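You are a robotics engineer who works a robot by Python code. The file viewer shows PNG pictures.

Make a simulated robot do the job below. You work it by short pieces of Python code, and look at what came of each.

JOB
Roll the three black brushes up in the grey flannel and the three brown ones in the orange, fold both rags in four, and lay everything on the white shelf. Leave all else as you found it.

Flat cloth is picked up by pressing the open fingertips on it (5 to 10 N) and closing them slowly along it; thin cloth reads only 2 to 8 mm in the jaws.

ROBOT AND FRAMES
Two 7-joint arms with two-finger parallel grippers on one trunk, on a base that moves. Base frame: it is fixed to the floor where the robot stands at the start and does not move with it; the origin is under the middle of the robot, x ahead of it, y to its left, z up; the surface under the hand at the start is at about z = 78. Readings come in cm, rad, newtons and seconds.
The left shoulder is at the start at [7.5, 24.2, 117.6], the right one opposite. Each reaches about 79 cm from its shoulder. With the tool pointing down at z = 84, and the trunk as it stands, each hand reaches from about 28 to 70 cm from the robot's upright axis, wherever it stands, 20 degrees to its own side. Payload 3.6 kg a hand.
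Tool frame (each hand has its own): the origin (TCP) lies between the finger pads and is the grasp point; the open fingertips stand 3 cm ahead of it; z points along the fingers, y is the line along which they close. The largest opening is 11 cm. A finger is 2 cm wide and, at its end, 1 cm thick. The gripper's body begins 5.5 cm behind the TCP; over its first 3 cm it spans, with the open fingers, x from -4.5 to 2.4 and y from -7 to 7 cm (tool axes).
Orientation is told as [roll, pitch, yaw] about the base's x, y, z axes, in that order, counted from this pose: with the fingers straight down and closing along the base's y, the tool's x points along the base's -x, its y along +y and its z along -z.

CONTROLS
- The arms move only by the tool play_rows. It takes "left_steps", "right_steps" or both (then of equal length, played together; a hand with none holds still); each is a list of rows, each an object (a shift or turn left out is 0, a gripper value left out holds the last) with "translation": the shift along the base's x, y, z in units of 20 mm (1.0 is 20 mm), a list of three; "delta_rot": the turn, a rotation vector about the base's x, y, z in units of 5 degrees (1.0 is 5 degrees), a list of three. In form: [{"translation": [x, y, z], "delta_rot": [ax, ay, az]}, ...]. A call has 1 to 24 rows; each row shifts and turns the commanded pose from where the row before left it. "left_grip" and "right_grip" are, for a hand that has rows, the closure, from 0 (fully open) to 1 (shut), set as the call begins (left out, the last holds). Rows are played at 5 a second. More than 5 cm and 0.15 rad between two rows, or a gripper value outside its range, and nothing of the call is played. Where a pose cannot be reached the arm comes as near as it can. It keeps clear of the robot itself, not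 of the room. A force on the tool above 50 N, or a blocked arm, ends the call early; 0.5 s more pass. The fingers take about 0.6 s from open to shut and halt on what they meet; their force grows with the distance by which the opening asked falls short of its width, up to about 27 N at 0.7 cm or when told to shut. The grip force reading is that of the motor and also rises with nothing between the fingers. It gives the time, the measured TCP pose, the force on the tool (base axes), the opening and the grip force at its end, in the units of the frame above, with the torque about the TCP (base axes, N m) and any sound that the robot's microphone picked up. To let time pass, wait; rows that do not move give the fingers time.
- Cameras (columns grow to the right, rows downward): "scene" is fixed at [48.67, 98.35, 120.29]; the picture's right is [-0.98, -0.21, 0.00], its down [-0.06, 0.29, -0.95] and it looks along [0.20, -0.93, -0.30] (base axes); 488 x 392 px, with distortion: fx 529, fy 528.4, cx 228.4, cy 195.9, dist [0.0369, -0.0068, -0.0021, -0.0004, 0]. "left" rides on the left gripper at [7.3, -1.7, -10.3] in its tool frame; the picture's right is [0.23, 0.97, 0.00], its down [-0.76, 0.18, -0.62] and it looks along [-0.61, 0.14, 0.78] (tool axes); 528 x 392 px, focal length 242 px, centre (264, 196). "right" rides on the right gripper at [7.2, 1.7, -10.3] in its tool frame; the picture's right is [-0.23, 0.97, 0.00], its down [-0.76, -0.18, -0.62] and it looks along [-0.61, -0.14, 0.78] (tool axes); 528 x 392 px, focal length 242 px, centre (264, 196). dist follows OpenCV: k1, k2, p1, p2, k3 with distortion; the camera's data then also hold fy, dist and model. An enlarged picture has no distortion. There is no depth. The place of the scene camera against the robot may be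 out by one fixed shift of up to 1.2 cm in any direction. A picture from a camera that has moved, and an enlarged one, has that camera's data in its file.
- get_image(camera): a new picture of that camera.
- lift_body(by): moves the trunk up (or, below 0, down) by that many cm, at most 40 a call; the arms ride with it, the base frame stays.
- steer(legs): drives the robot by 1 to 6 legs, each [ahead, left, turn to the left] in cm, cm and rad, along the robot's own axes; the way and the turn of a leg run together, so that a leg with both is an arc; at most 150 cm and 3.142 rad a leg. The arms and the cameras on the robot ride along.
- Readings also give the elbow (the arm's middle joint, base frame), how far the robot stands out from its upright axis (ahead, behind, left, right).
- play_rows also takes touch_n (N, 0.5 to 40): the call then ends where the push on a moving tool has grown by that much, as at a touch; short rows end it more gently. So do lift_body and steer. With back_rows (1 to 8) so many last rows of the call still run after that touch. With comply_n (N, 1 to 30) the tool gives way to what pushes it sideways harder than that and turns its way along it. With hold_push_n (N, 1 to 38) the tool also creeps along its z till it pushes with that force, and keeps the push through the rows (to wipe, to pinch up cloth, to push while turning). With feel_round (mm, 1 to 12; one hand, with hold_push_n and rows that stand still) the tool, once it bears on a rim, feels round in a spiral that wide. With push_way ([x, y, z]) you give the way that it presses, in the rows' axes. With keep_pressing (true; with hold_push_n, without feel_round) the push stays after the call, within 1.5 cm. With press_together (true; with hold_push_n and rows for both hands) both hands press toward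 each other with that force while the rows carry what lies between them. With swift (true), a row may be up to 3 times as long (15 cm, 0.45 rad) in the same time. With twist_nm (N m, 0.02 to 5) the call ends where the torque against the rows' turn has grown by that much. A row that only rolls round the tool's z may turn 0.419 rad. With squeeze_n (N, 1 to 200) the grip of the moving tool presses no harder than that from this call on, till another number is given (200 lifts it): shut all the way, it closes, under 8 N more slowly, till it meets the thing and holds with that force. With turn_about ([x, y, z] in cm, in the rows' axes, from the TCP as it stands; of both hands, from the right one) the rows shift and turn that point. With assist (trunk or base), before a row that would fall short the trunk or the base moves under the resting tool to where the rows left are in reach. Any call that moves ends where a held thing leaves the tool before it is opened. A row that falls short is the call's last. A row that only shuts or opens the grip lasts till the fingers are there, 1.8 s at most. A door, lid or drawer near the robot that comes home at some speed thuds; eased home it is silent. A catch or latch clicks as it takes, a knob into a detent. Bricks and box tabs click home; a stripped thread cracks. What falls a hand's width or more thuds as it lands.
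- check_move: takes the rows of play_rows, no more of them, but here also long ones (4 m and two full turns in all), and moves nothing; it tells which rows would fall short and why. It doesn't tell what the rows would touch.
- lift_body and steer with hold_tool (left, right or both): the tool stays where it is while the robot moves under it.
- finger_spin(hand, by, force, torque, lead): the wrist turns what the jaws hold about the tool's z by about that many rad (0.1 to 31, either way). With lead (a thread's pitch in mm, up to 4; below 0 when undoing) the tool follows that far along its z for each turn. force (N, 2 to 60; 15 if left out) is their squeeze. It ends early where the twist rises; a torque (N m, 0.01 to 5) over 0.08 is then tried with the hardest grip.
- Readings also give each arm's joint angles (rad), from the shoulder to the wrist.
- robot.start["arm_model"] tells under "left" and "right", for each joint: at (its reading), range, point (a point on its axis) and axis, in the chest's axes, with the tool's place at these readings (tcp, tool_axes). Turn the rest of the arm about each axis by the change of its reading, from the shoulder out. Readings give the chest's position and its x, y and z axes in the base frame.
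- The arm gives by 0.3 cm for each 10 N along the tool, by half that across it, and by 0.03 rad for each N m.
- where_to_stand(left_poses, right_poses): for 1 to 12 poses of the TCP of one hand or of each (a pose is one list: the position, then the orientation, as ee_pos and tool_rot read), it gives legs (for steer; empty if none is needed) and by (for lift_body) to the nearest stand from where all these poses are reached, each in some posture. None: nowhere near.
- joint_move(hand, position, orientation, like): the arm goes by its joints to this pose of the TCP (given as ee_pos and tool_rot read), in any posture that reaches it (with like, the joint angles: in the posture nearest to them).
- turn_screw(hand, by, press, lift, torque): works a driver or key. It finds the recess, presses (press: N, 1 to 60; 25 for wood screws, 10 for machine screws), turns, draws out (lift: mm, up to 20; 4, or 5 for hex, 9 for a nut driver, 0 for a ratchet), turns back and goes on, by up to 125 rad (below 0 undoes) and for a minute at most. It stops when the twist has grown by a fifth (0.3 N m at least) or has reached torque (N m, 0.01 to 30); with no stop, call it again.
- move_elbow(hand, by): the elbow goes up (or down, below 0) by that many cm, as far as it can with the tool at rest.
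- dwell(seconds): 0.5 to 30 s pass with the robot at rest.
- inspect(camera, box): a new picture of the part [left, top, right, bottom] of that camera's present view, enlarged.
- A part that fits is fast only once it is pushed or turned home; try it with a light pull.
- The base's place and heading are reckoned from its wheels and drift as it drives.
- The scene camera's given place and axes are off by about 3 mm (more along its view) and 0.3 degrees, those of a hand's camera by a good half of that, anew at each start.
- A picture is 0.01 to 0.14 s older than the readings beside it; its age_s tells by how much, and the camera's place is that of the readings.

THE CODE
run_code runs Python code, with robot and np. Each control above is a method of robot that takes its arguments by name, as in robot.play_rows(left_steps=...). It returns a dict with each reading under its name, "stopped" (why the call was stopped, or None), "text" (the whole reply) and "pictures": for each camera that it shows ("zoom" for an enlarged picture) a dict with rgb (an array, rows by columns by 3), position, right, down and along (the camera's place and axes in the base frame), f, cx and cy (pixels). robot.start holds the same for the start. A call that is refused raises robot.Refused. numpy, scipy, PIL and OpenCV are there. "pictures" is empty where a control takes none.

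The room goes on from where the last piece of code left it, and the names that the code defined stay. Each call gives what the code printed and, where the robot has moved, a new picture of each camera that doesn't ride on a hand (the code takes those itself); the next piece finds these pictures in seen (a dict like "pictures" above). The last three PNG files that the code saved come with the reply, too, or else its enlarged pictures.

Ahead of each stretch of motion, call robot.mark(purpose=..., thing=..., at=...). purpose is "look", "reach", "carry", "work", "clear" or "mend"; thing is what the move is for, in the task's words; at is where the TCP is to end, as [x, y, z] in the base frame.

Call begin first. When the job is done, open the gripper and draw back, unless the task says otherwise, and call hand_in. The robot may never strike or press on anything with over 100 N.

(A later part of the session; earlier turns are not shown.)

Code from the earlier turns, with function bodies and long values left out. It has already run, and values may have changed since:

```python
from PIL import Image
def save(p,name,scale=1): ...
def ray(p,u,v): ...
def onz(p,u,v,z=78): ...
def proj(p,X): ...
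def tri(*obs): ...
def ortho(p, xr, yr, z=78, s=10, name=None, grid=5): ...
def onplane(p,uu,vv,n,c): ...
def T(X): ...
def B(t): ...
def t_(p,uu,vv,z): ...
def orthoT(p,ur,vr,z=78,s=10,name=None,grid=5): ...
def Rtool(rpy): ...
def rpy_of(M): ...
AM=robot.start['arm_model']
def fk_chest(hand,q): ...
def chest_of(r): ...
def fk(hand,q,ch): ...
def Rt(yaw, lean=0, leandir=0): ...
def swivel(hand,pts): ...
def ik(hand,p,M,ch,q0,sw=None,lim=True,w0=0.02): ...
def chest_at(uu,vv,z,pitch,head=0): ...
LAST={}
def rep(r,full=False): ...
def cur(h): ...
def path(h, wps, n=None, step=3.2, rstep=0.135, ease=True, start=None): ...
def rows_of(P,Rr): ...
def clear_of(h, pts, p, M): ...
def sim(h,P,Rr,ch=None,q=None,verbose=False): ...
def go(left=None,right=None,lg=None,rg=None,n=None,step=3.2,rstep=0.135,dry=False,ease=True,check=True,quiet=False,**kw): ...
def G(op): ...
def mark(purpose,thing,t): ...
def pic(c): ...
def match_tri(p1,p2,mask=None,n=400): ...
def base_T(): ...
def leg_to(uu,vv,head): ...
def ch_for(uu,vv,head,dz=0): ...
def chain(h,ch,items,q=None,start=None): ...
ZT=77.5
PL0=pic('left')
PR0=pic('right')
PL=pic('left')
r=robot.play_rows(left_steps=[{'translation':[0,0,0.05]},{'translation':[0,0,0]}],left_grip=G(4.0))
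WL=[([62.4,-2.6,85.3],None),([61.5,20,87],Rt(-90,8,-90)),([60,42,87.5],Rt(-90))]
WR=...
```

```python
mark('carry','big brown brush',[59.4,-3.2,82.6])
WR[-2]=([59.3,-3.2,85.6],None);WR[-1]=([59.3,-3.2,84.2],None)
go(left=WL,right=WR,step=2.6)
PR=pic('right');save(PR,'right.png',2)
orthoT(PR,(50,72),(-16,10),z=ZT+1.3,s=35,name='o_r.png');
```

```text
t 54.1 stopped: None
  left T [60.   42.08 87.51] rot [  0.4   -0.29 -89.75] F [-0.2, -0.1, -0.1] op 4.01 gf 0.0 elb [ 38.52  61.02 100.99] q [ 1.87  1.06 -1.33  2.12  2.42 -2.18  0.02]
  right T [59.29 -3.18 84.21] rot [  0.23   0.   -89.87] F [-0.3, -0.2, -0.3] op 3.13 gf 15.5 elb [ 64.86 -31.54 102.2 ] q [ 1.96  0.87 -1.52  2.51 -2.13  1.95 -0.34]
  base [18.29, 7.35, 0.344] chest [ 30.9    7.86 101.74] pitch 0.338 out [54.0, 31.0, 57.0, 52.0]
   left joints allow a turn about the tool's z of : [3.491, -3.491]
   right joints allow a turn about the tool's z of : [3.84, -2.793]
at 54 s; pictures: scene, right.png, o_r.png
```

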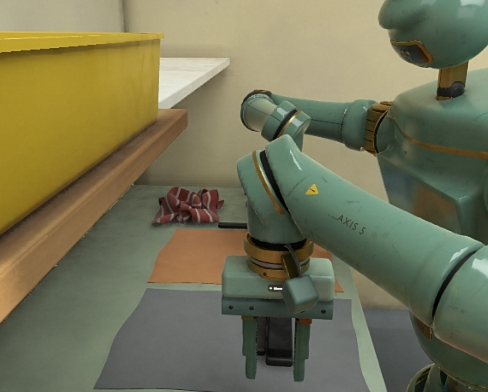

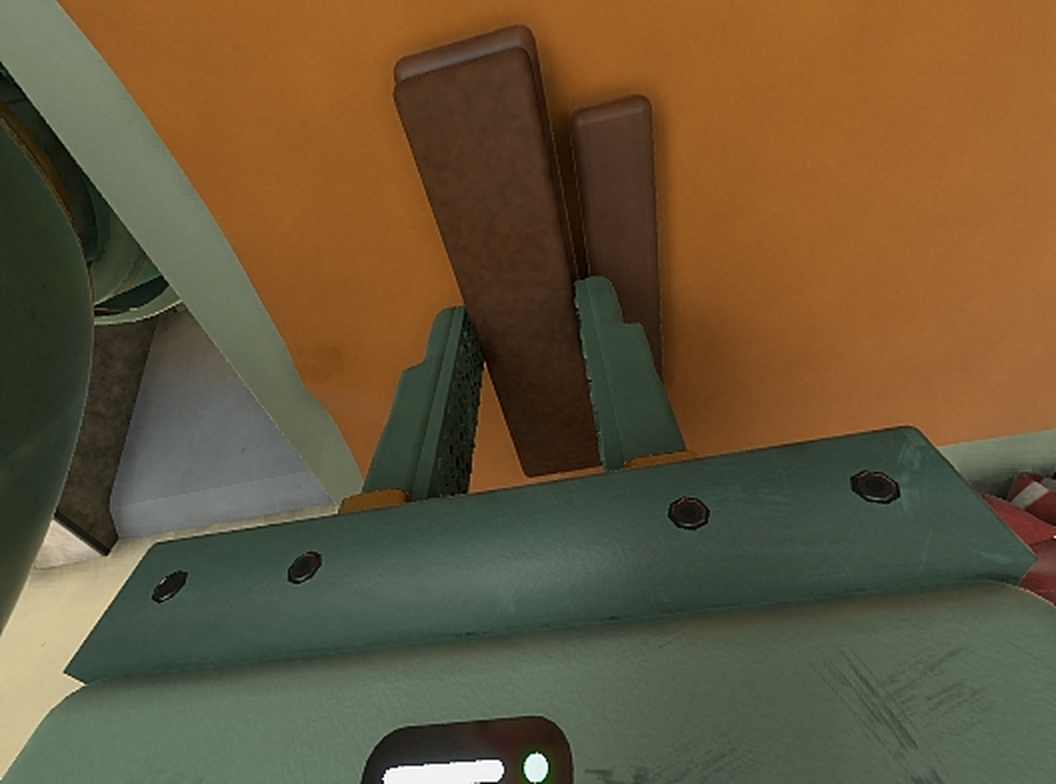

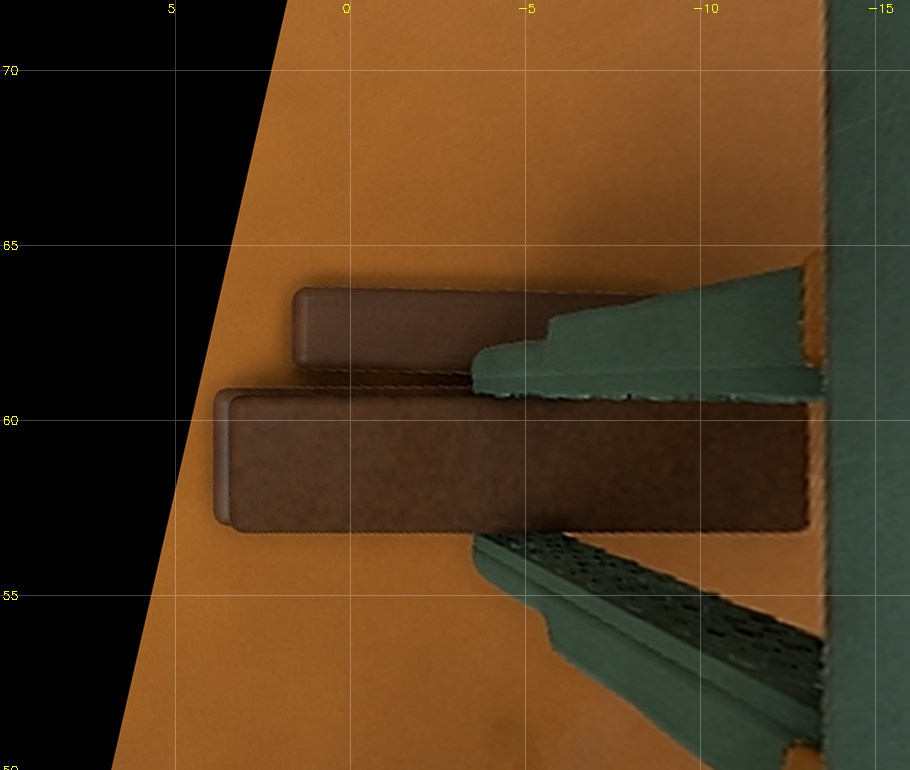

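```python
r=go(right=[([59.55,-3.2,82.2],Rt(-91.4))],n=4,touch_n=2,ease=False)
mark('clear','big brown brush',[59.6,-3.2,85])
r=robot.play_rows(right_steps=[{'translation':[0,0,0.05]},{'translation':[0,0,0]}],right_grip=G(4.1));LAST['r']=r
def quick(h,ch,poses,q=None):
    q=np.array(LAST['r'][h+'_joint angles']) if q is None else q;rg=np.array(AM[h]['range']);res=[]
    for t,M in poses:
        q,e=ik(h,B(t),M,ch,q);pts=fk(h,q,ch)[0]
        m=np.minimum(q-rg[:,0],rg[:,1]-q)
        res.append('e%.1f q2 %.2f q4 %.2f m%.2f(j%d) elb %s'%(e,q[1],q[3],m.min(),m.argmin()+1,np.round(T(pts[3]))))
    return res
for s in [(13,6,8),(14,7,10),(14,9,8),(12,5,10),(15,6,13)]:
    ch=ch_for(*s);print(s)
    print('  R',quick('right',ch,[([63,-18.6,82],Rt(-170)),([62.4,25,83],Rt(-90)),([49.9,14.4,80.6],Rt(-90)),([80.5,14.4,80.6],Rt(-90))]))
    print('  L',quick('left',ch,[([49.9,35.4,81],Rt(-90)),([80.5,35.4,81],Rt(-90))]))
```

```text
t 55.6 stopped: stopped in row 4 (right hand): the force on the tool changed by as much as was asked; the commanded pose now lies on the row's line, as far along as the tool got
  left T [60.   42.08 87.52] rot [  0.4   -0.29 -89.75] F [0.1, 0.3, 0.1] op 4.01 gf 0.1 elb [ 38.52  61.02 100.99] q [ 1.87  1.06 -1.33  2.12  2.42 -2.18  0.02]
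  right T [59.4  -3.22 82.75] rot [  0.     0.   -90.96] F [0.2, 0.0, 0.1] op 3.13 gf 15.4 elb [ 64.88 -31.64 101.3 ] q [ 1.92  0.87 -1.55  2.51 -2.17  1.93 -0.32]
  base [18.29, 7.35, 0.344] chest [ 30.89   7.86 101.74] pitch 0.338 out [54.0, 31.0, 57.0, 52.0]
   right joints allow a turn about the tool's z of : [3.84, -2.793]
   stopped in row 4 (right hand) : the force on the tool changed by as much as was asked; the commanded pose now lies on the row's line, as far along as the tool got
(13, 6, 8)
  R ['e0.0 q2 1.23 q4 2.16 m0.35(j4) elb [ 47. -42. 101.]', 'e0.0 q2 -0.17 q4 1.22 m0.23(j2) elb [ 58.  -4. 103.]', 'e0.0 q2 0.12 q4 2.03 m0.48(j4) elb [ 61. -12.  99.]', 'e0.0 q2 -0.13 q4 0.56 m0.27(j2) elb [ 59.  -5. 101.]']
  L ['e0.0 q2 1.10 q4 2.40 m0.11(j4) elb [35. 60. 98.]', 'e0.0 q2 0.29 q4 0.78 m0.69(j2) elb [52. 42. 99.]']
(14, 7, 10)
  R ['e0.0 q2 1.35 q4 2.22 m0.29(j4) elb [ 46. -42. 101.]', 'e0.0 q2 -0.08 q4 1.37 m0.32(j2) elb [ 61.  -4. 103.]', 'e0.0 q2 0.18 q4 2.13 m0.39(j4) elb [ 63. -12. 100.]', 'e0.0 q2 0.05 q4 0.86 m0.46(j2) elb [ 62.  -8. 101.]']
  L ['e0.0 q2 1.02 q4 2.41 m0.10(j4) elb [37. 61. 98.]', 'e0.0 q2 0.24 q4 0.80 m0.64(j2) elb [53. 43. 99.]']
(14, 9, 8)
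  R ['e0.0 q2 1.34 q4 2.19 m0.33(j4) elb [ 45. -41. 101.]', 'e0.0 q2 -0.06 q4 1.41 m0.34(j2) elb [ 61.  -4. 103.]', 'e0.0 q2 0.20 q4 2.16 m0.36(j4) elb [ 62. -12. 100.]', 'e0.0 q2 0.05 q4 0.86 m0.45(j2) elb [ 61.  -7. 101.]']
  L ['e0.0 q2 1.01 q4 2.45 m0.07(j4) elb [39. 62. 98.]', 'e0.0 q2 0.29 q4 0.90 m0.69(j2) elb [53. 45. 98.]']
(12, 5, 10)
  R ['e0.0 q2 1.25 q4 2.15 m0.36(j4) elb [ 47. -43. 101.]', 'e0.0 q2 -0.16 q4 1.19 m0.25(j2) elb [ 58.  -4. 103.]', 'e0.0 q2 0.14 q4 2.01 m0.50(j4) elb [ 60. -13.  99.]', 'e0.0 q2 -0.14 q4 0.47 m0.26(j2) elb [ 58.  -4. 101.]']
  L ['e0.0 q2 1.05 q4 2.33 m0.19(j4) elb [34. 59. 98.]', 'e0.0 q2 0.13 q4 0.48 m0.45(j4) elb [ 52.  38. 100.]']
(15, 6, 13)
  R ['e0.0 q2 1.44 q4 2.31 m0.21(j4) elb [ 47. -43. 101.]', 'e0.0 q2 -0.03 q4 1.44 m0.38(j2) elb [ 63.  -4. 103.]', 'e0.0 q2 0.19 q4 2.17 m0.35(j4) elb [ 65. -11. 100.]', 'e0.0 q2 0.16 q4 1.02 m0.56(j2) elb [ 64. -10. 101.]']
  L ['e0.0 q2 0.98 q4 2.39 m0.12(j4) elb [36. 61. 98.]', 'e0.0 q2 0.17 q4 0.75 m0.58(j2) elb [52. 42. 99.]']
at 56 s; pictures: scene
```

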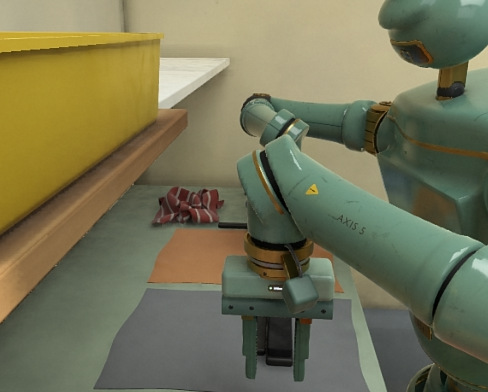

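```python
def pre(t,yaw,stand):
    # where the tool must be now, so that riding with the base to 'stand' brings it to t
    u0,v0,h0=base_T();a=np.radians(h0-stand[2]);d=np.array(t[:2])-stand[:2]
    return [u0+d[0]*np.cos(a)-d[1]*np.sin(a),v0+d[0]*np.sin(a)+d[1]*np.cos(a),t[2]],yaw+h0-stand[2]
SG=(13.5,6,10)
t,yw=pre([64.2,-18.6,84.6],-180,SG);print(t,yw)
mark('reach','thin black brush',[64.2,-18.6,84.6])
WR=[([59.7,-3.3,85.0],None),([66,-10,85.2],Rt(-135)),(t,Rt(yw))]
go(right=WR,dry=True)
r=go(right=WR,rg=G(3.6))
if r and not r['stopped']:
    r=robot.steer(legs=[leg_to(*SG)]);rep(r);print(base_T())
PR=pic('right');save(PR,'right.png',2)
orthoT(PR,(52,78),(-32,-6),z=ZT+2.26,s=30,name='o_r.png');
```

```text
[np.float64(70.95213101189987), np.float64(-16.705026564444378), 84.6] -176.96352364024156
rows 13
right sim: err 0.00 shelf 3.1 wall 7.3 end q [ 1.88  1.29 -1.45  2.18 -2.2   2.03  0.39] elb [ 55.73 -41.2  101.12] sw 87
check: every row is in reach
t 59.1 stopped: None
  left T [60.01 42.08 87.51] rot [  0.4   -0.29 -89.75] F [-0.2, 0.2, -0.1] op 4.01 gf 0.1 elb [ 38.52  61.02 100.99] q [ 1.87  1.06 -1.32  2.12  2.42 -2.18  0.02]
  right T [ 71.03 -16.73  84.65] rot [  -0.17   -0.29 -177.19] F [-0.2, -0.2, 0.3] op 3.6 gf 0.1 elb [ 55.71 -41.14 100.9 ] q [ 1.86  1.29 -1.41  2.18 -2.21  2.04  0.38]
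  base [18.29, 7.35, 0.344] chest [ 30.9    7.86 101.74] pitch 0.338 out [56.0, 31.0, 57.0, 60.0]
   right joints allow a turn about the tool's z of : [3.142, -3.491]
t 60.3 stopped: None
  left T [56.32 40.7  87.56] rot [  0.52  -0.29 -92.67] F [-0.2, 0.4, 0.1] op 4.01 gf 0.0 elb [ 35.9   60.75 101.  ] q [ 1.87  1.06 -1.32  2.12  2.42 -2.18  0.02]
  right T [ 64.24 -18.62  84.72] rot [  -0.23   -0.11 -179.99] F [-0.2, 0.0, 0.3] op 3.6 gf 0.0 elb [ 47.7  -42.23 100.9 ] q [ 1.86  1.29 -1.41  2.18 -2.21  2.04  0.38]
  base [12.95, 7.64, 0.296] chest [ 25.48   8.06 101.77] pitch 0.337 out [55.0, 28.0, 57.0, 60.0]
(np.float64(13.750087984228564), np.float64(6.083352729044505), np.float64(10.286278943130492))
at 60 s; pictures: scene, right.png, o_r.png
```

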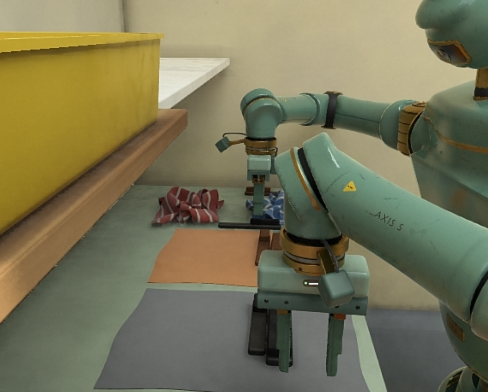

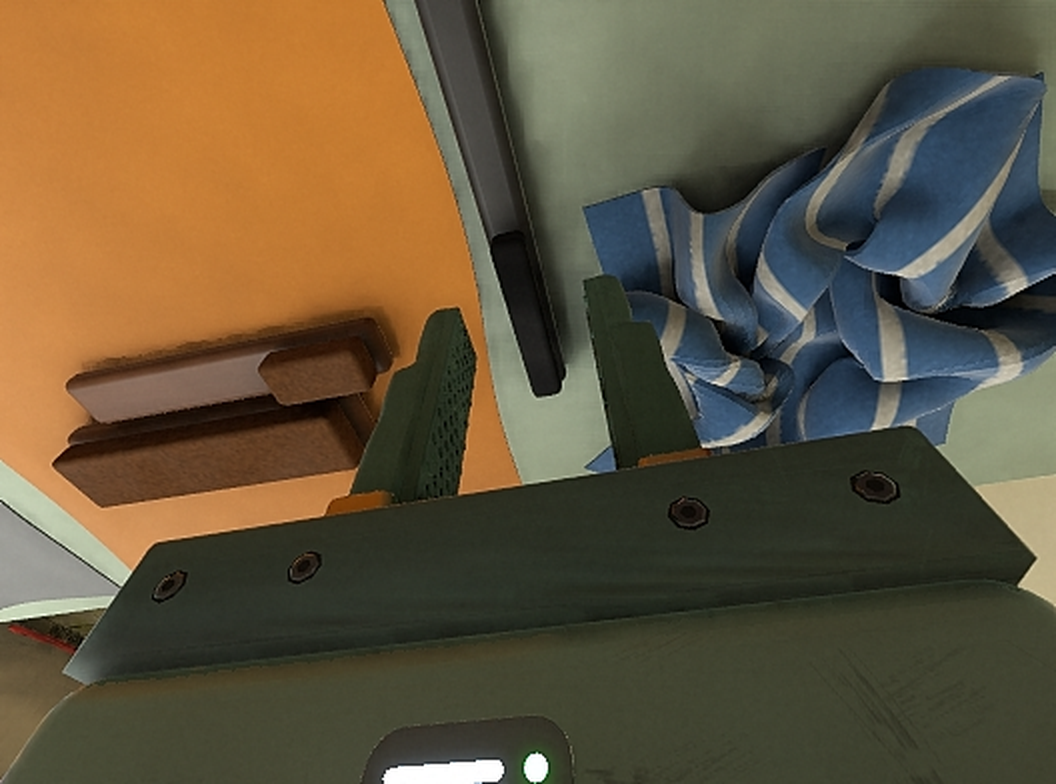

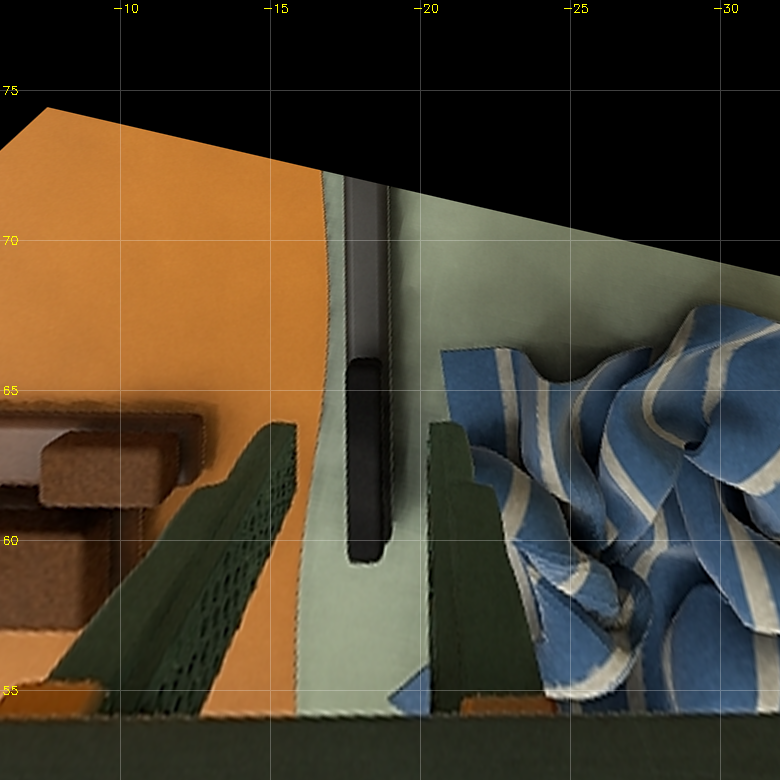

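```python
go(right=[([64.2,-18.13,ZT+4.5],Rt(-179.6))],n=4,rg=G(3.0),quiet=True)
r=robot.play_rows(right_steps=[{'translation':[0,0,0]}],right_grip=1.0,squeeze_n=14);rep(r)
PR1=pic('right');m=match_tri(PR,PR1);print(m[np.argsort(m[:,2])][:8])
save(PR1,'right.png',2)
WR=[([64.3,-18,84.0],None),([65,-12,85.8],Rt(-168)),([64,8,86.3],Rt(-122)),([62.4,25.0,86.0],Rt(-90)),([62.4,25.5,84.8],None)]
go(right=WR,left=[([56,45,87.5],Rt(-90))],dry=True)
```

```text
t 63.1 stopped: None
  left T [56.36 40.69 87.5 ] rot [  0.4   -0.29 -92.67] F [-0.3, 0.3, 0.2] op 4.01 gf 0.0 elb [ 36.01  60.73 100.99] q [ 1.87  1.06 -1.33  2.12  2.42 -2.18  0.02]
  right T [ 64.28 -18.13  81.97] rot [  -0.11    0.   -179.48] F [-0.5, -0.2, 1.8] op 1.12 gf 12.2 elb [ 48.02 -42.17 100.  ] q [ 1.78  1.29 -1.43  2.19 -2.23  1.96  0.43]
  base [12.98, 7.62, 0.296] chest [ 25.57   8.03 101.75] pitch 0.338 out [56.0, 28.0, 57.0, 60.0]
   left_mean force : [-0.27, 0.26, 0.24]
   right_mean force : [0.05, -0.11, 0.84]
   right joints allow a turn about the tool's z of : [2.618, -3.491]
[[ 65.68 -22.58  77.95 318.38  97.05   0.04]
 [ 62.85  -7.93  77.96 144.41 172.29   0.02]
 [ 49.45  11.72  78.03  60.72 286.86   0.03]
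 [ 65.48 -23.09  78.05 325.81  99.36   0.01]
 [ 65.48 -23.09  78.05 325.81  99.36   0.01]
 [ 65.28 -22.75  78.1  321.19 103.7    0.01]
 [ 63.18 -25.88  78.39 368.98 124.12   0.01]
 [ 62.94  -7.04  78.56 131.61 177.52   0.01]]
rows 16
left sim: err 0.00 shelf 8.2 wall 90.8 end q [ 1.85  1.16 -1.31  2.07  2.42 -2.19 -0.06] elb [ 33.14  61.84 100.88] sw 82
right sim: err 0.00 shelf 5.4 wall 6.4 end q [ 1.99 -0.13 -1.58  1.3  -2.11  1.92 -0.59] elb [ 60.42  -3.38 103.47] sw 93
check: every row is in reach
at 63 s; pictures: scene, right.png
```

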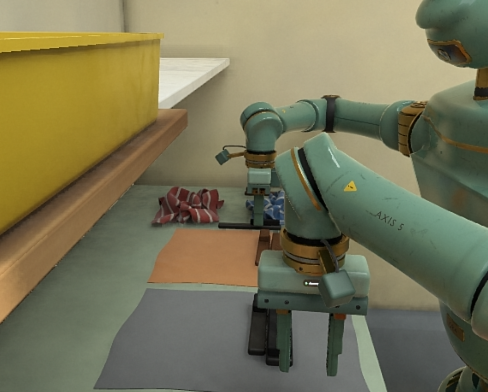

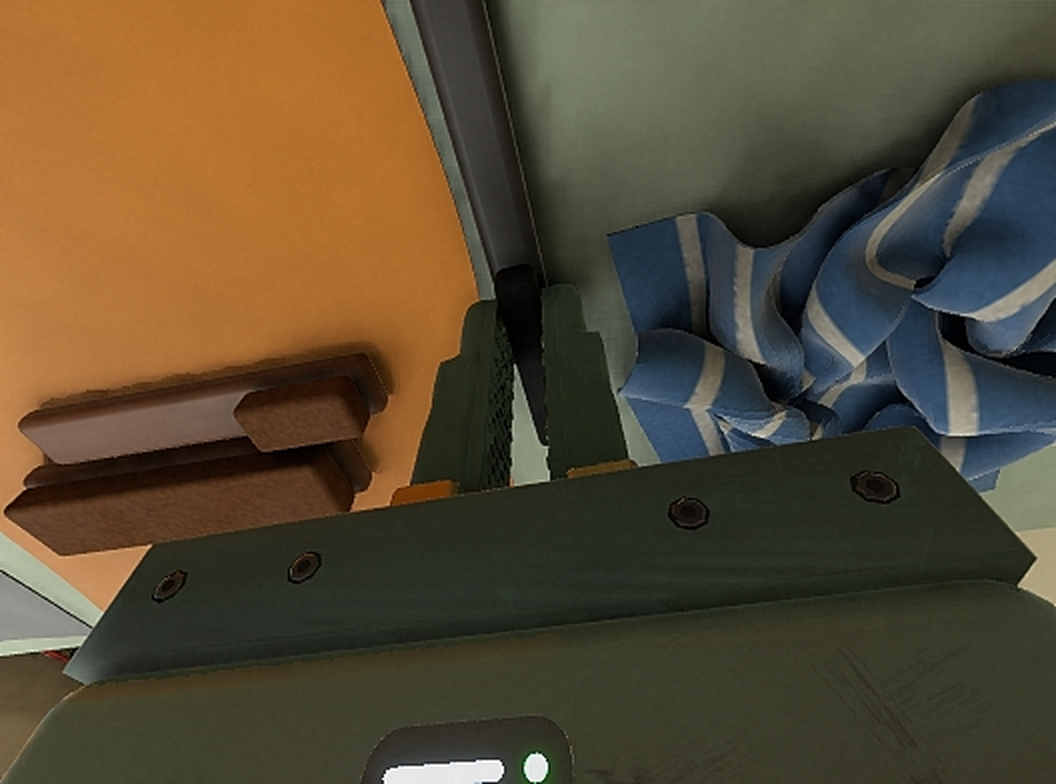

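```python
mark('carry','thin black brush',[62.4,25.7,83.2])
WR=[([64.3,-18,84.0],None),([65,-12,85.8],Rt(-168)),([64,8,86.3],Rt(-122)),([62.5,25.4,86.0],Rt(-90)),([62.5,26.0,85.0],None)]
go(right=WR,left=[([55,44,87.5],Rt(-90))],step=2.8,rstep=0.12)
PR=pic('right');save(PR,'right.png',2)
orthoT(PR,(52,72),(12,38),z=ZT+1.4,s=35,name='o_r.png');
p,M=cur('right');orthoT(PR,(52,72),(12,38),z=p[2]-3+0.0,s=35,name='o_r2.png');
```

```text
t 67.2 stopped: None
  left T [55.03 43.93 87.55] rot [  0.23  -0.29 -90.15] F [0.2, 0.1, 0.0] op 4.01 gf 0.2 elb [ 32.92  61.89 100.99] q [ 1.86  1.17 -1.31  2.13  2.43 -2.18 -0.02]
  right T [62.53 26.06 85.  ] rot [  0.     0.   -90.15] F [-0.1, -0.4, 0.1] op 1.12 gf 12.2 elb [ 60.19  -2.79 103.99] q [ 2.01 -0.15 -1.59  1.27 -2.08  1.9  -0.59]
  base [12.98, 7.62, 0.296] chest [ 25.58   8.05 101.74] pitch 0.338 out [58.0, 28.0, 59.0, 30.0]
   left joints allow a turn about the tool's z of : [3.491, -3.491]
   right joints allow a turn about the tool's z of : [3.84, -2.443]
at 67 s; pictures: scene, right.png, o_r.png, o_r2.png
```

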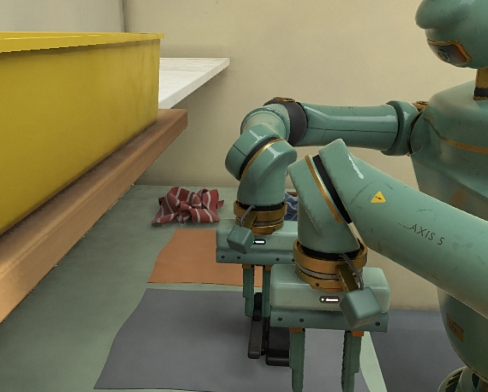

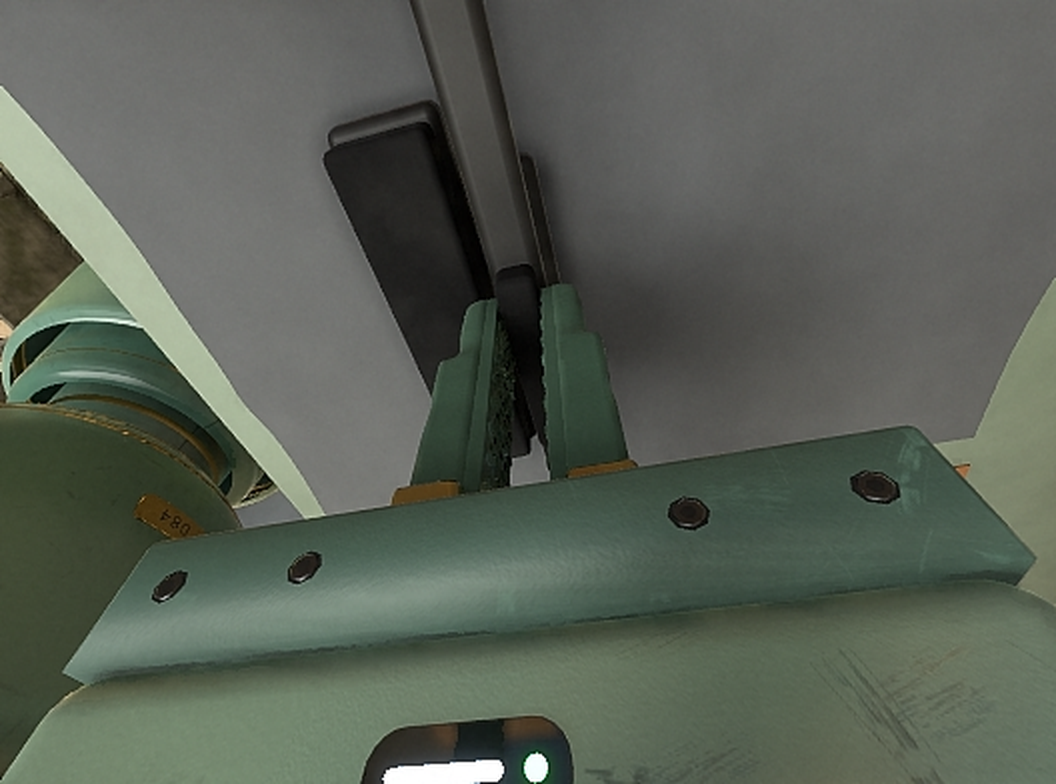

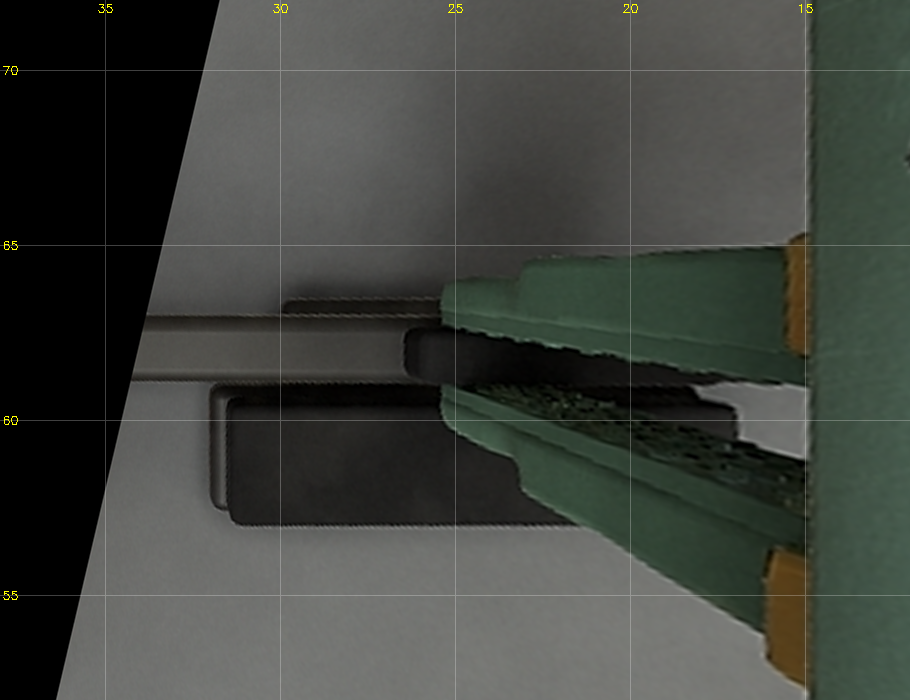

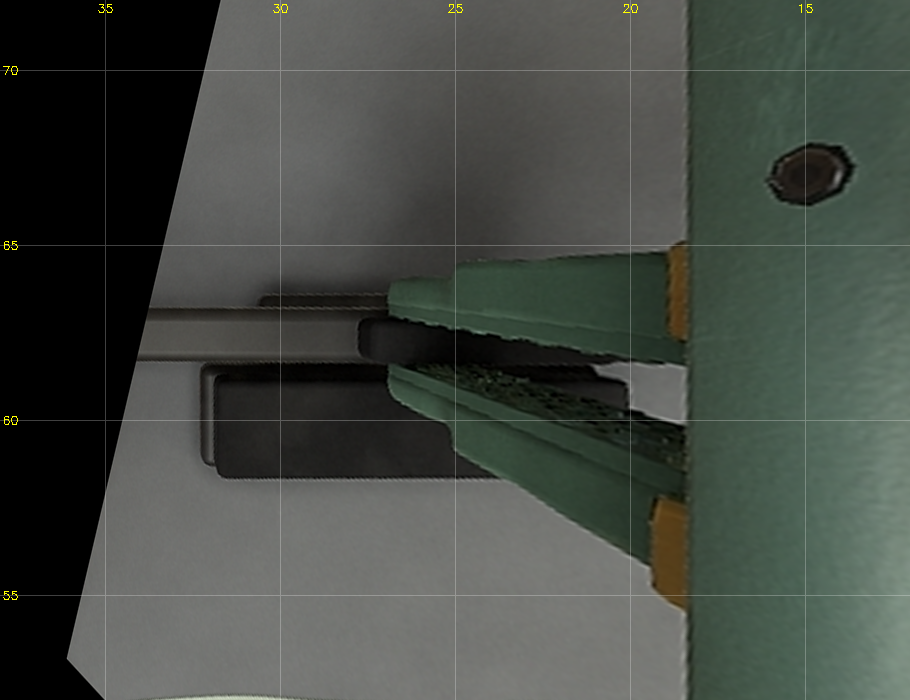

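```python
r=go(right=[([62.68,25.8,84.0],Rt(-90))],n=2,ease=False,quiet=True)
r=go(right=[([62.68,25.8,82.6],Rt(-90))],n=5,touch_n=1.5,ease=False)
PR=pic('right');save(PR,'right.png',2)
r=robot.inspect(camera='scene',box=[215,270,325,380]);save(r['pictures']['zoom'],'z.png',1.5)
```

```text
t 69.4 stopped: stopped in row 5 (right hand): the force on the tool changed by as much as was asked; the commanded pose now lies on the row's line, as far along as the tool got
  left T [55.04 43.92 87.55] rot [  0.23  -0.29 -90.15] F [0.0, 0.3, 0.1] op 4.01 gf 0.1 elb [ 32.92  61.89 100.99] q [ 1.86  1.17 -1.31  2.13  2.43 -2.18 -0.02]
  right T [62.64 25.78 83.05] rot [  0.     0.06 -89.69] F [-0.1, -0.4, 0.0] op 1.12 gf 12.2 elb [ 60.35  -3.12 102.79] q [ 1.97 -0.14 -1.61  1.28 -2.1   1.87 -0.58]
  base [12.98, 7.62, 0.296] chest [ 25.58   8.04 101.74] pitch 0.338 out [58.0, 28.0, 59.0, 30.0]
   right joints allow a turn about the tool's z of : [3.84, -2.443]
   stopped in row 5 (right hand) : the force on the tool changed by as much as was asked; the commanded pose now lies on the row's line, as far along as the tool got
at 69 s; pictures: scene, right.png, z.png
```

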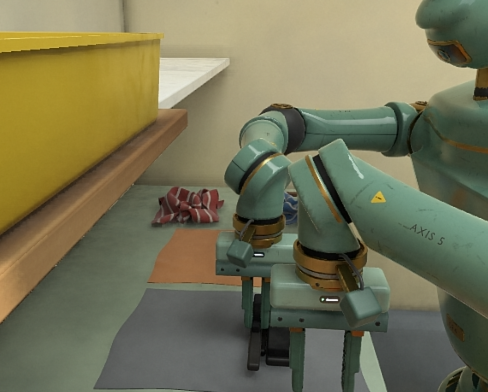

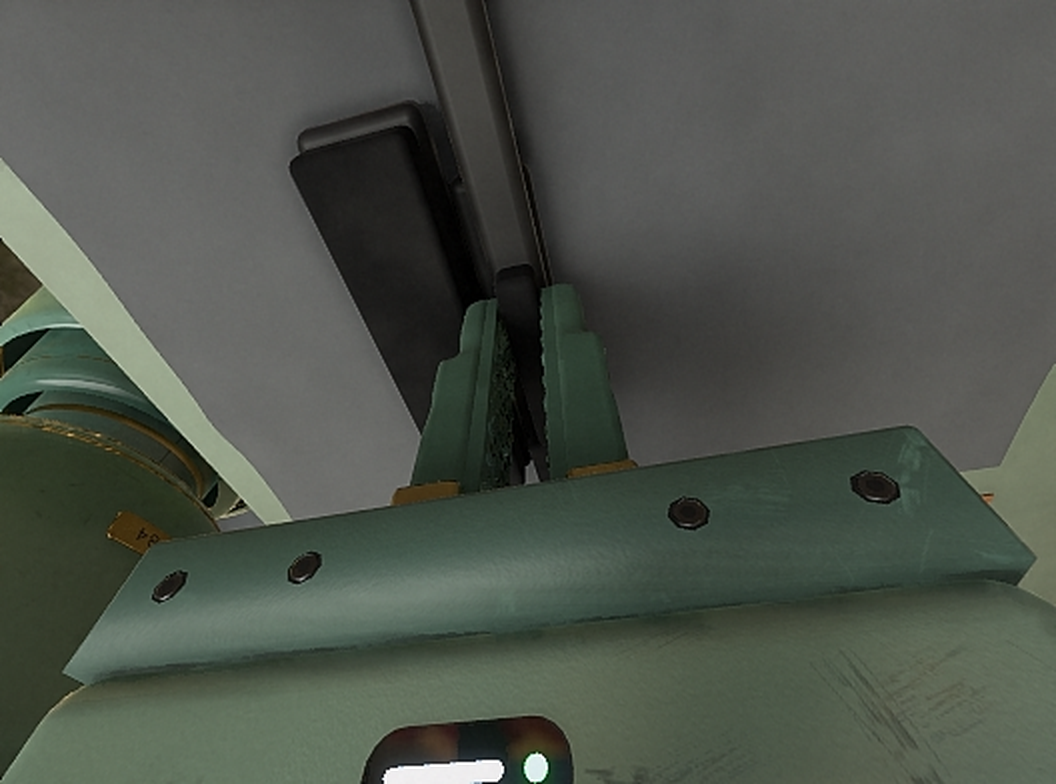

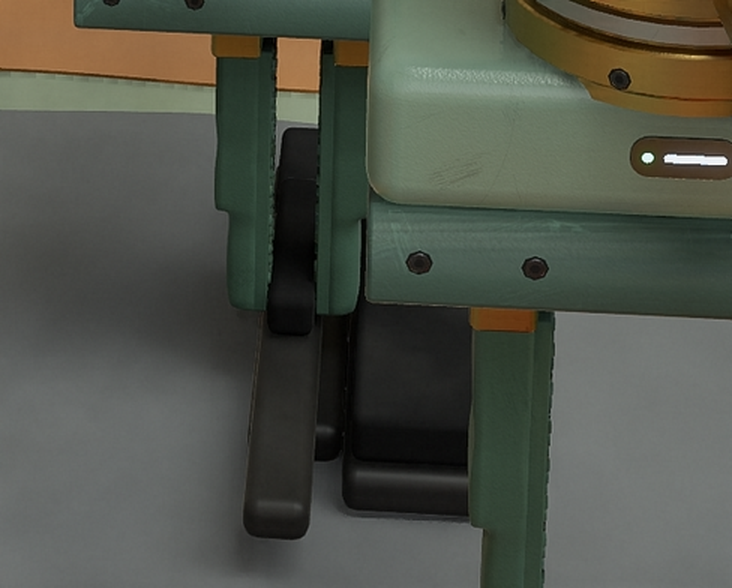

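```python
mark('clear','thin black brush',[62.7,25.8,85.5])
r=robot.play_rows(right_steps=[{'translation':[0.02,0,0]},{'translation':[0,0,0]}],right_grip=G(1.65));LAST['r']=r
go(right=[([62.7,25.8,85.2],Rt(-90))],n=2,ease=False,quiet=True)
mark('reach','grey flannel',[49.7,14.6,83])
go(right=[([57,19.5,85.6],None),([49.7,14.6,83.2],Rt(-90))],left=[([52,40,86],None),([50.3,35.4,83.6],Rt(-90))],lg=G(3.2),rg=G(3.2),step=2.6)
PR=pic('right');PL=pic('left')
a=orthoT(PR,(43,60),(5,26),z=77.8,s=25);b=orthoT(PL,(43,60),(24,45),z=78.2,s=25)
Image.fromarray(np.hstack([b,a])).save('o.png')
Image.fromarray(np.hstack([PL['rgb'],PR['rgb']])).save('cmp.png')
```

```text
t 73.0 stopped: None
  left T [50.36 35.32 83.61] rot [ -0.17  -0.11 -90.1 ] F [-0.1, 0.0, 0.0] op 3.09 gf 0.2 elb [36.37 60.49 99.69] q [ 1.8   1.05 -1.38  2.39  2.29 -2.06  0.29]
  right T [49.66 14.6  83.13] rot [  0.17   0.23 -90.1 ] F [-0.2, -0.4, 0.3] op 3.23 gf 0.1 elb [ 62.63 -11.25 101.71] q [ 1.93  0.14 -1.55  2.1  -2.18  1.93 -0.06]
  base [12.98, 7.62, 0.296] chest [ 25.59   8.03 101.77] pitch 0.338 out [52.0, 28.0, 56.0, 32.0]
   left joints allow a turn about the tool's z of : [3.84, -2.967]
   right joints allow a turn about the tool's z of : [3.491, -3.142]
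at 73 s; pictures: scene, o.png, cmp.png
```

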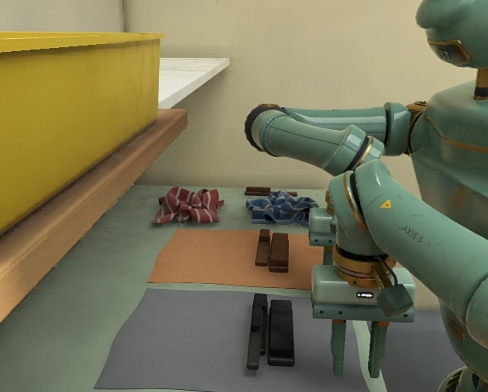

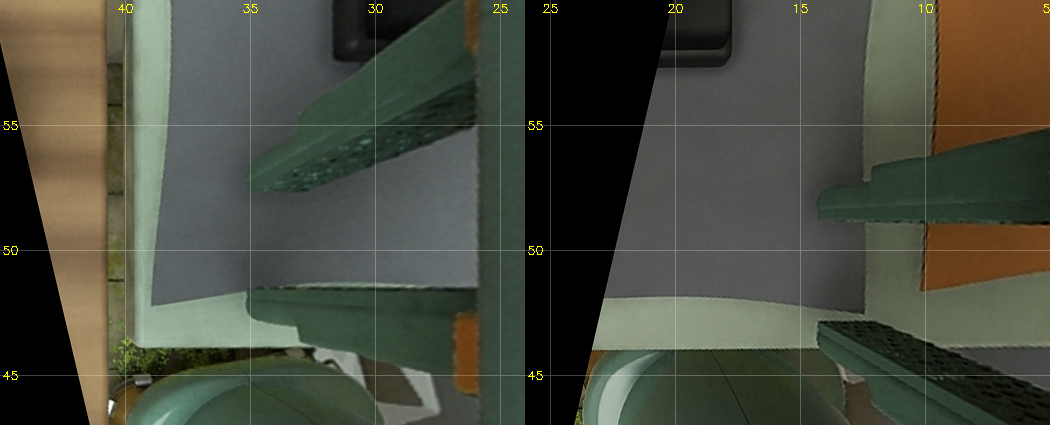

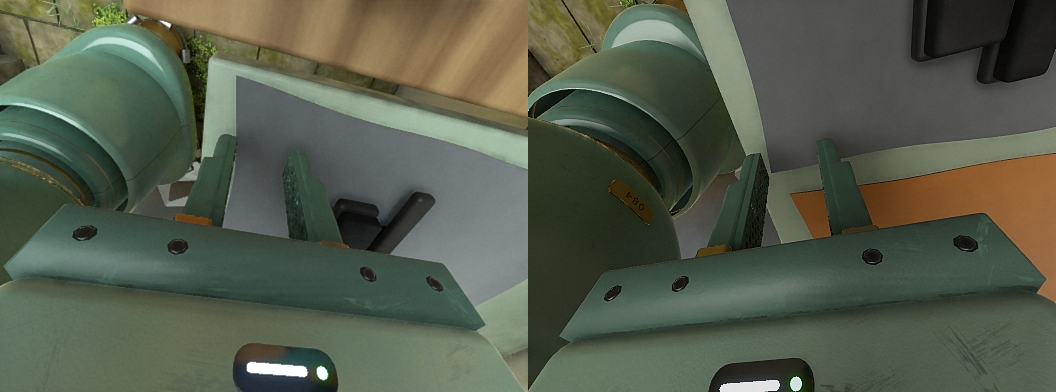

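```python
go(right=[([50.0,14.9,81.2],Rt(-90))],left=[([50.6,36.0,81.7],Rt(-90))],n=3,quiet=True)
z0=[{'translation':[0,0,0]}]
r=robot.play_rows(left_steps=z0*5,right_steps=z0*5,hold_push_n=7);rep(r)
```

```text
t 75.2 stopped: None
  left T [50.51 36.1  81.42] rot [  0.4   -0.11 -89.98] F [1.0, 0.3, 6.9] op 3.09 gf 0.1 elb [35.41 60.82 98.3 ] q [ 1.72  1.08 -1.38  2.39  2.18 -2.02  0.23]
  right T [50.01 14.89 80.86] rot [  0.11   0.11 -90.1 ] F [1.3, -0.3, 7.5] op 3.2 gf 0.0 elb [ 62.63 -11.15 100.31] q [ 1.89  0.13 -1.59  2.08 -2.22  1.9  -0.05]
  base [12.98, 7.62, 0.296] chest [ 25.51   8.   101.79] pitch 0.337 out [52.0, 28.0, 57.0, 32.0]
   left_mean force : [0.75, 0.23, 3.98]
   right_mean force : [0.63, -0.26, 3.75]
   left joints allow a turn about the tool's z of : [3.665, -2.967]
   right joints allow a turn about the tool's z of : [3.491, -3.142]
at 75 s; pictures: scene
```

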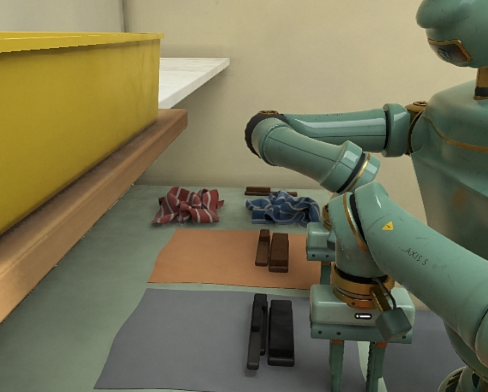

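```python
def tr(d,n=1): return [{'translation':(B(d)/2/n).tolist()}]*n
def both_pic(name='cmp.png',s=1):
    global PL,PR
    PL=pic('left');PR=pic('right');im=Image.fromarray(np.hstack([PL['rgb'],PR['rgb']]))
    im.resize((int(im.width*s),int(im.height*s)),Image.LANCZOS).save(name)
mark('work','grey flannel',[51.5,14.9,80.9])
for op,d in ((2.3,0.4),(1.5,0.4)):
    r=robot.play_rows(left_steps=tr([d,0,0],1)+z0,right_steps=tr([d,0,0],1)+z0,left_grip=G(op),right_grip=G(op),hold_push_n=7);rep(r)
both_pic('cmp.png',1.6)
```

```text
t 75.8 stopped: None
  left T [50.86 36.06 81.41] rot [  0.17   0.   -90.04] F [-1.7, -0.9, 7.3] op 2.24 gf 0.6 elb [35.68 60.67 98.3 ] q [ 1.72  1.06 -1.39  2.37  2.19 -2.02  0.22]
  right T [50.27 14.9  80.83] rot [ -0.11   0.11 -89.98] F [-1.6, 0.0, 6.9] op 2.31 gf 1.3 elb [ 62.6  -11.35 100.31] q [ 1.89  0.14 -1.59  2.07 -2.21  1.89 -0.07]
  base [12.97, 7.62, 0.296] chest [ 25.47   7.99 101.79] pitch 0.337 out [51.0, 28.0, 57.0, 32.0]
   left joints allow a turn about the tool's z of : [3.665, -2.967]
   right joints allow a turn about the tool's z of : [3.491, -3.142]
t 76.6 stopped: None
  left T [51.22 36.07 81.42] rot [  0.29   0.   -90.15] F [-1.7, -0.2, 7.3] op 1.43 gf 1.5 elb [35.89 60.65 98.31] q [ 1.72  1.06 -1.38  2.36  2.19 -2.02  0.22]
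  right T [50.69 14.92 80.84] rot [ -0.17  -0.11 -89.75] F [-1.8, -1.1, 7.4] op 1.46 gf 1.9 elb [ 62.6  -11.45 100.41] q [ 1.89  0.14 -1.6   2.06 -2.2   1.89 -0.09]
  base [12.98, 7.62, 0.296] chest [ 25.46   8.   101.79] pitch 0.336 out [51.0, 28.0, 56.0, 32.0]
   left joints allow a turn about the tool's z of : [3.665, -2.967]
   right joints allow a turn about the tool's z of : [3.491, -3.142]
at 77 s; pictures: scene, cmp.png
```

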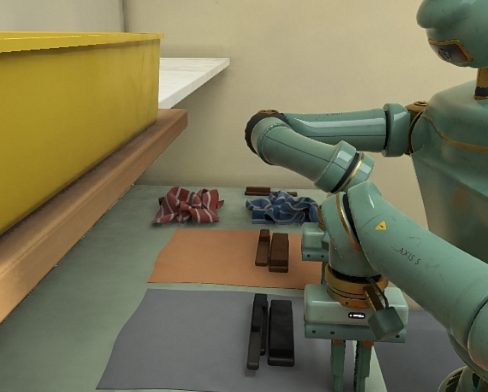

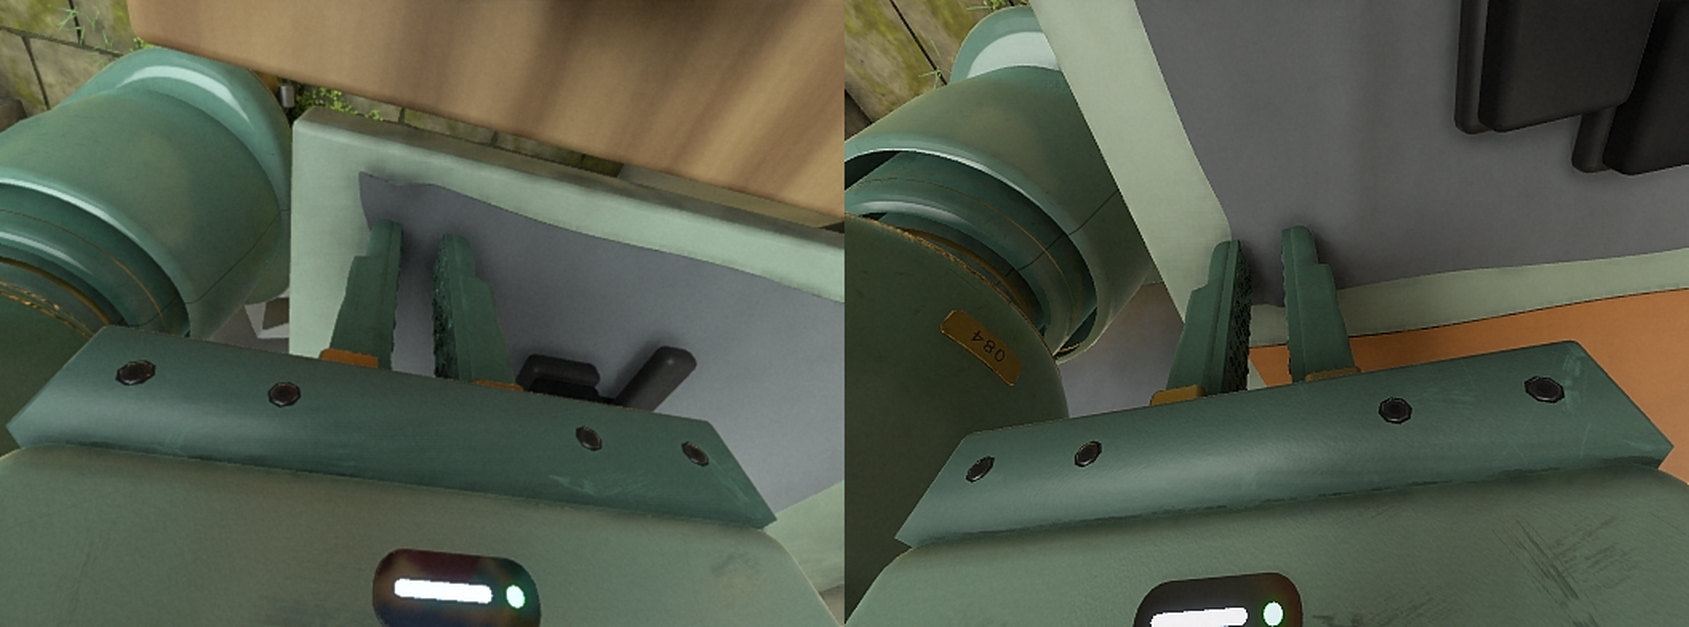

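```python
def zoom2(name='cmp.png',box=[200,90,330,220],s=1.5):
    a=robot.inspect(camera='left',box=box)['pictures']['zoom'];b=robot.inspect(camera='right',box=box)['pictures']['zoom']
    im=np.hstack([a['rgb'],b['rgb']]).astype(float);im=255*(im/255)**0.7
    im=Image.fromarray(im.astype(np.uint8));im.resize((int(im.width*s),int(im.height*s)),Image.LANCZOS).save(name)
zoom2()
```

```text
at 77 s; pictures: cmp.png
```

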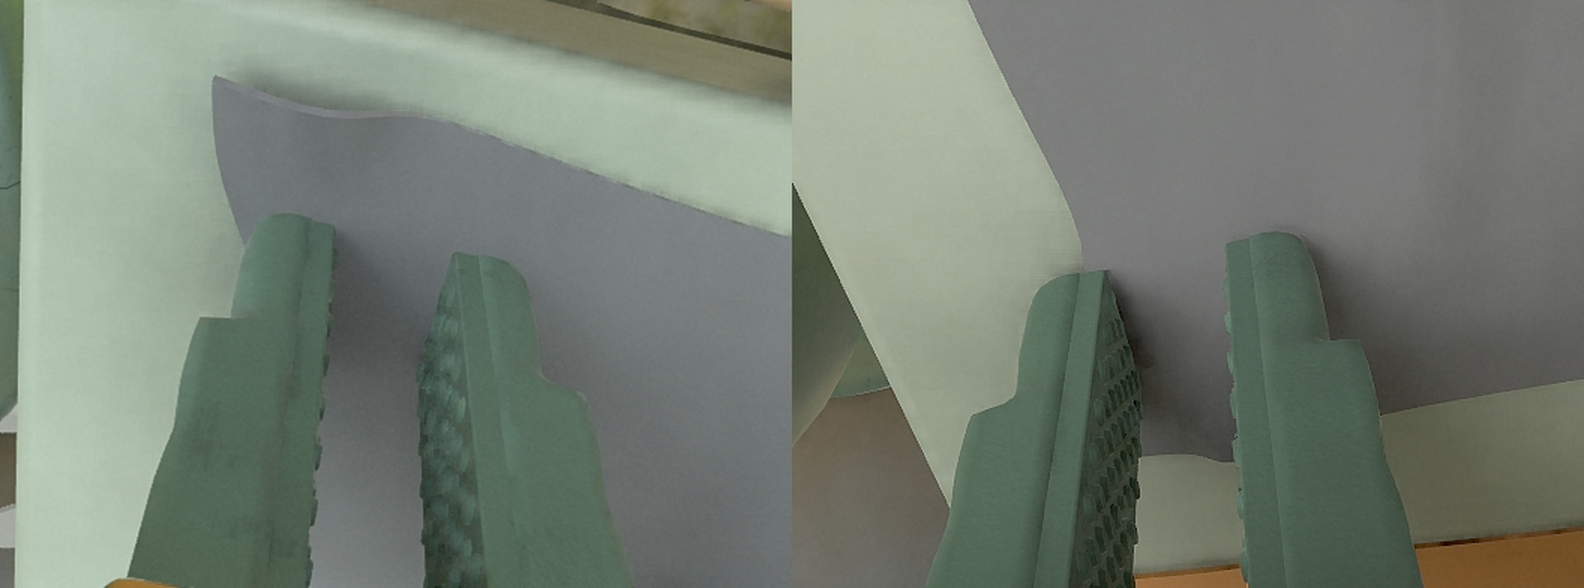

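```python
r=robot.play_rows(left_steps=tr([0.5,0,0],1)+z0*3,right_steps=tr([0.5,0,0],1)+z0*3,left_grip=1.0,right_grip=1.0,hold_push_n=7,squeeze_n=200);rep(r)
zoom2()
```

```text
t 77.5 stopped: None
  left T [51.72 36.06 81.43] rot [  0.17   0.   -89.75] F [-1.4, -1.2, 7.0] op 0.0 gf 17.8 elb [36.29 60.5  98.31] q [ 1.72  1.05 -1.38  2.34  2.19 -2.02  0.21]
  right T [51.2  14.9  80.84] rot [ -0.23   0.11 -89.58] F [-1.9, 0.8, 6.5] op 0.85 gf 23.0 elb [ 62.67 -11.77 100.48] q [ 1.9   0.15 -1.6   2.05 -2.2   1.88 -0.1 ]
  base [12.98, 7.62, 0.296] chest [ 25.46   8.01 101.79] pitch 0.336 out [51.0, 28.0, 56.0, 32.0]
   left_mean force : [-1.39, -1.2, 7.11]
   right_mean force : [-1.91, 0.82, 6.63]
   left joints allow a turn about the tool's z of : [3.665, -2.967]
   right joints allow a turn about the tool's z of : [3.491, -2.967]
at 78 s; pictures: scene, cmp.png
```

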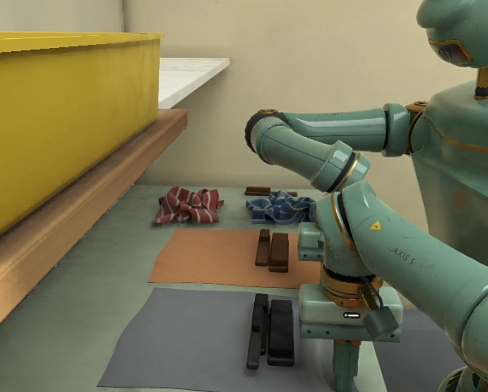

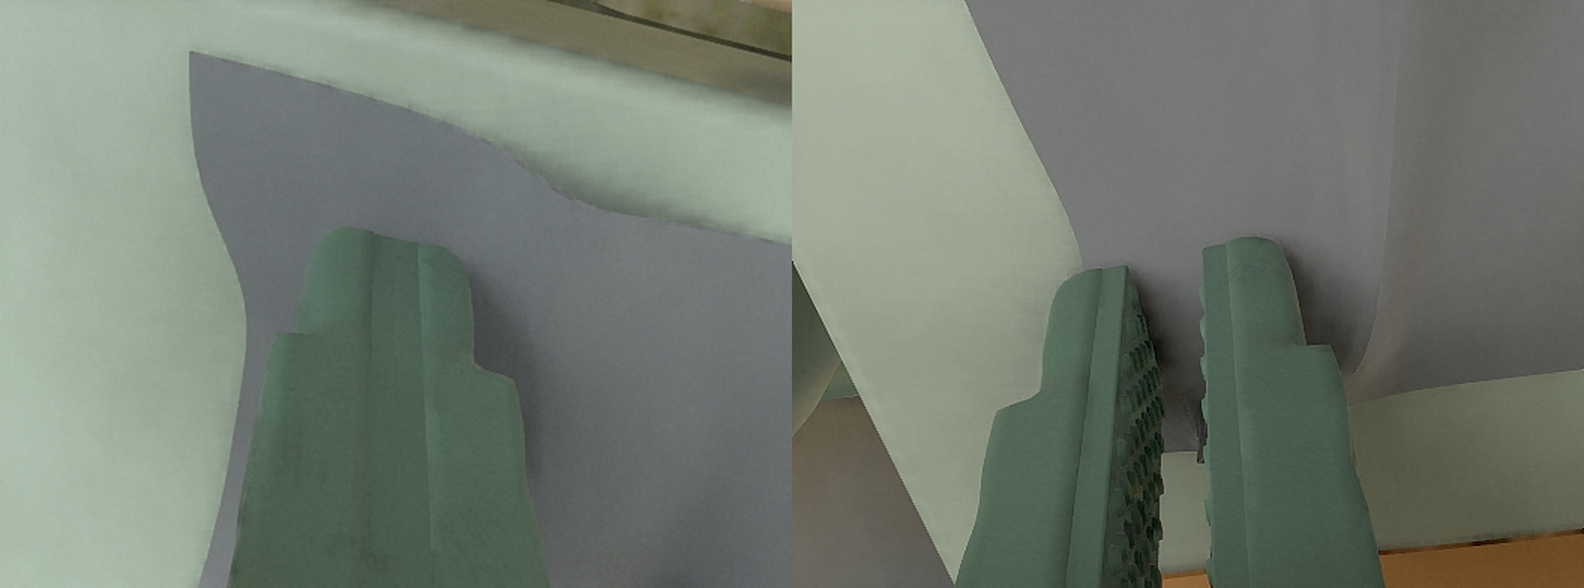

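```python
r=robot.inspect(camera='scene',box=[235,270,395,392]);save(r['pictures']['zoom'],'z.png',2)
both_pic('cmp.png',1.6)
a=orthoT(PR,(43,66),(5,26),z=77.95,s=30,grid=1);b=orthoT(PL,(43,66),(24,45),z=78.5,s=30,grid=1)
Image.fromarray(np.hstack([b,a])).save('o.png')
```

```text
at 78 s; pictures: z.png, cmp.png, o.png
```

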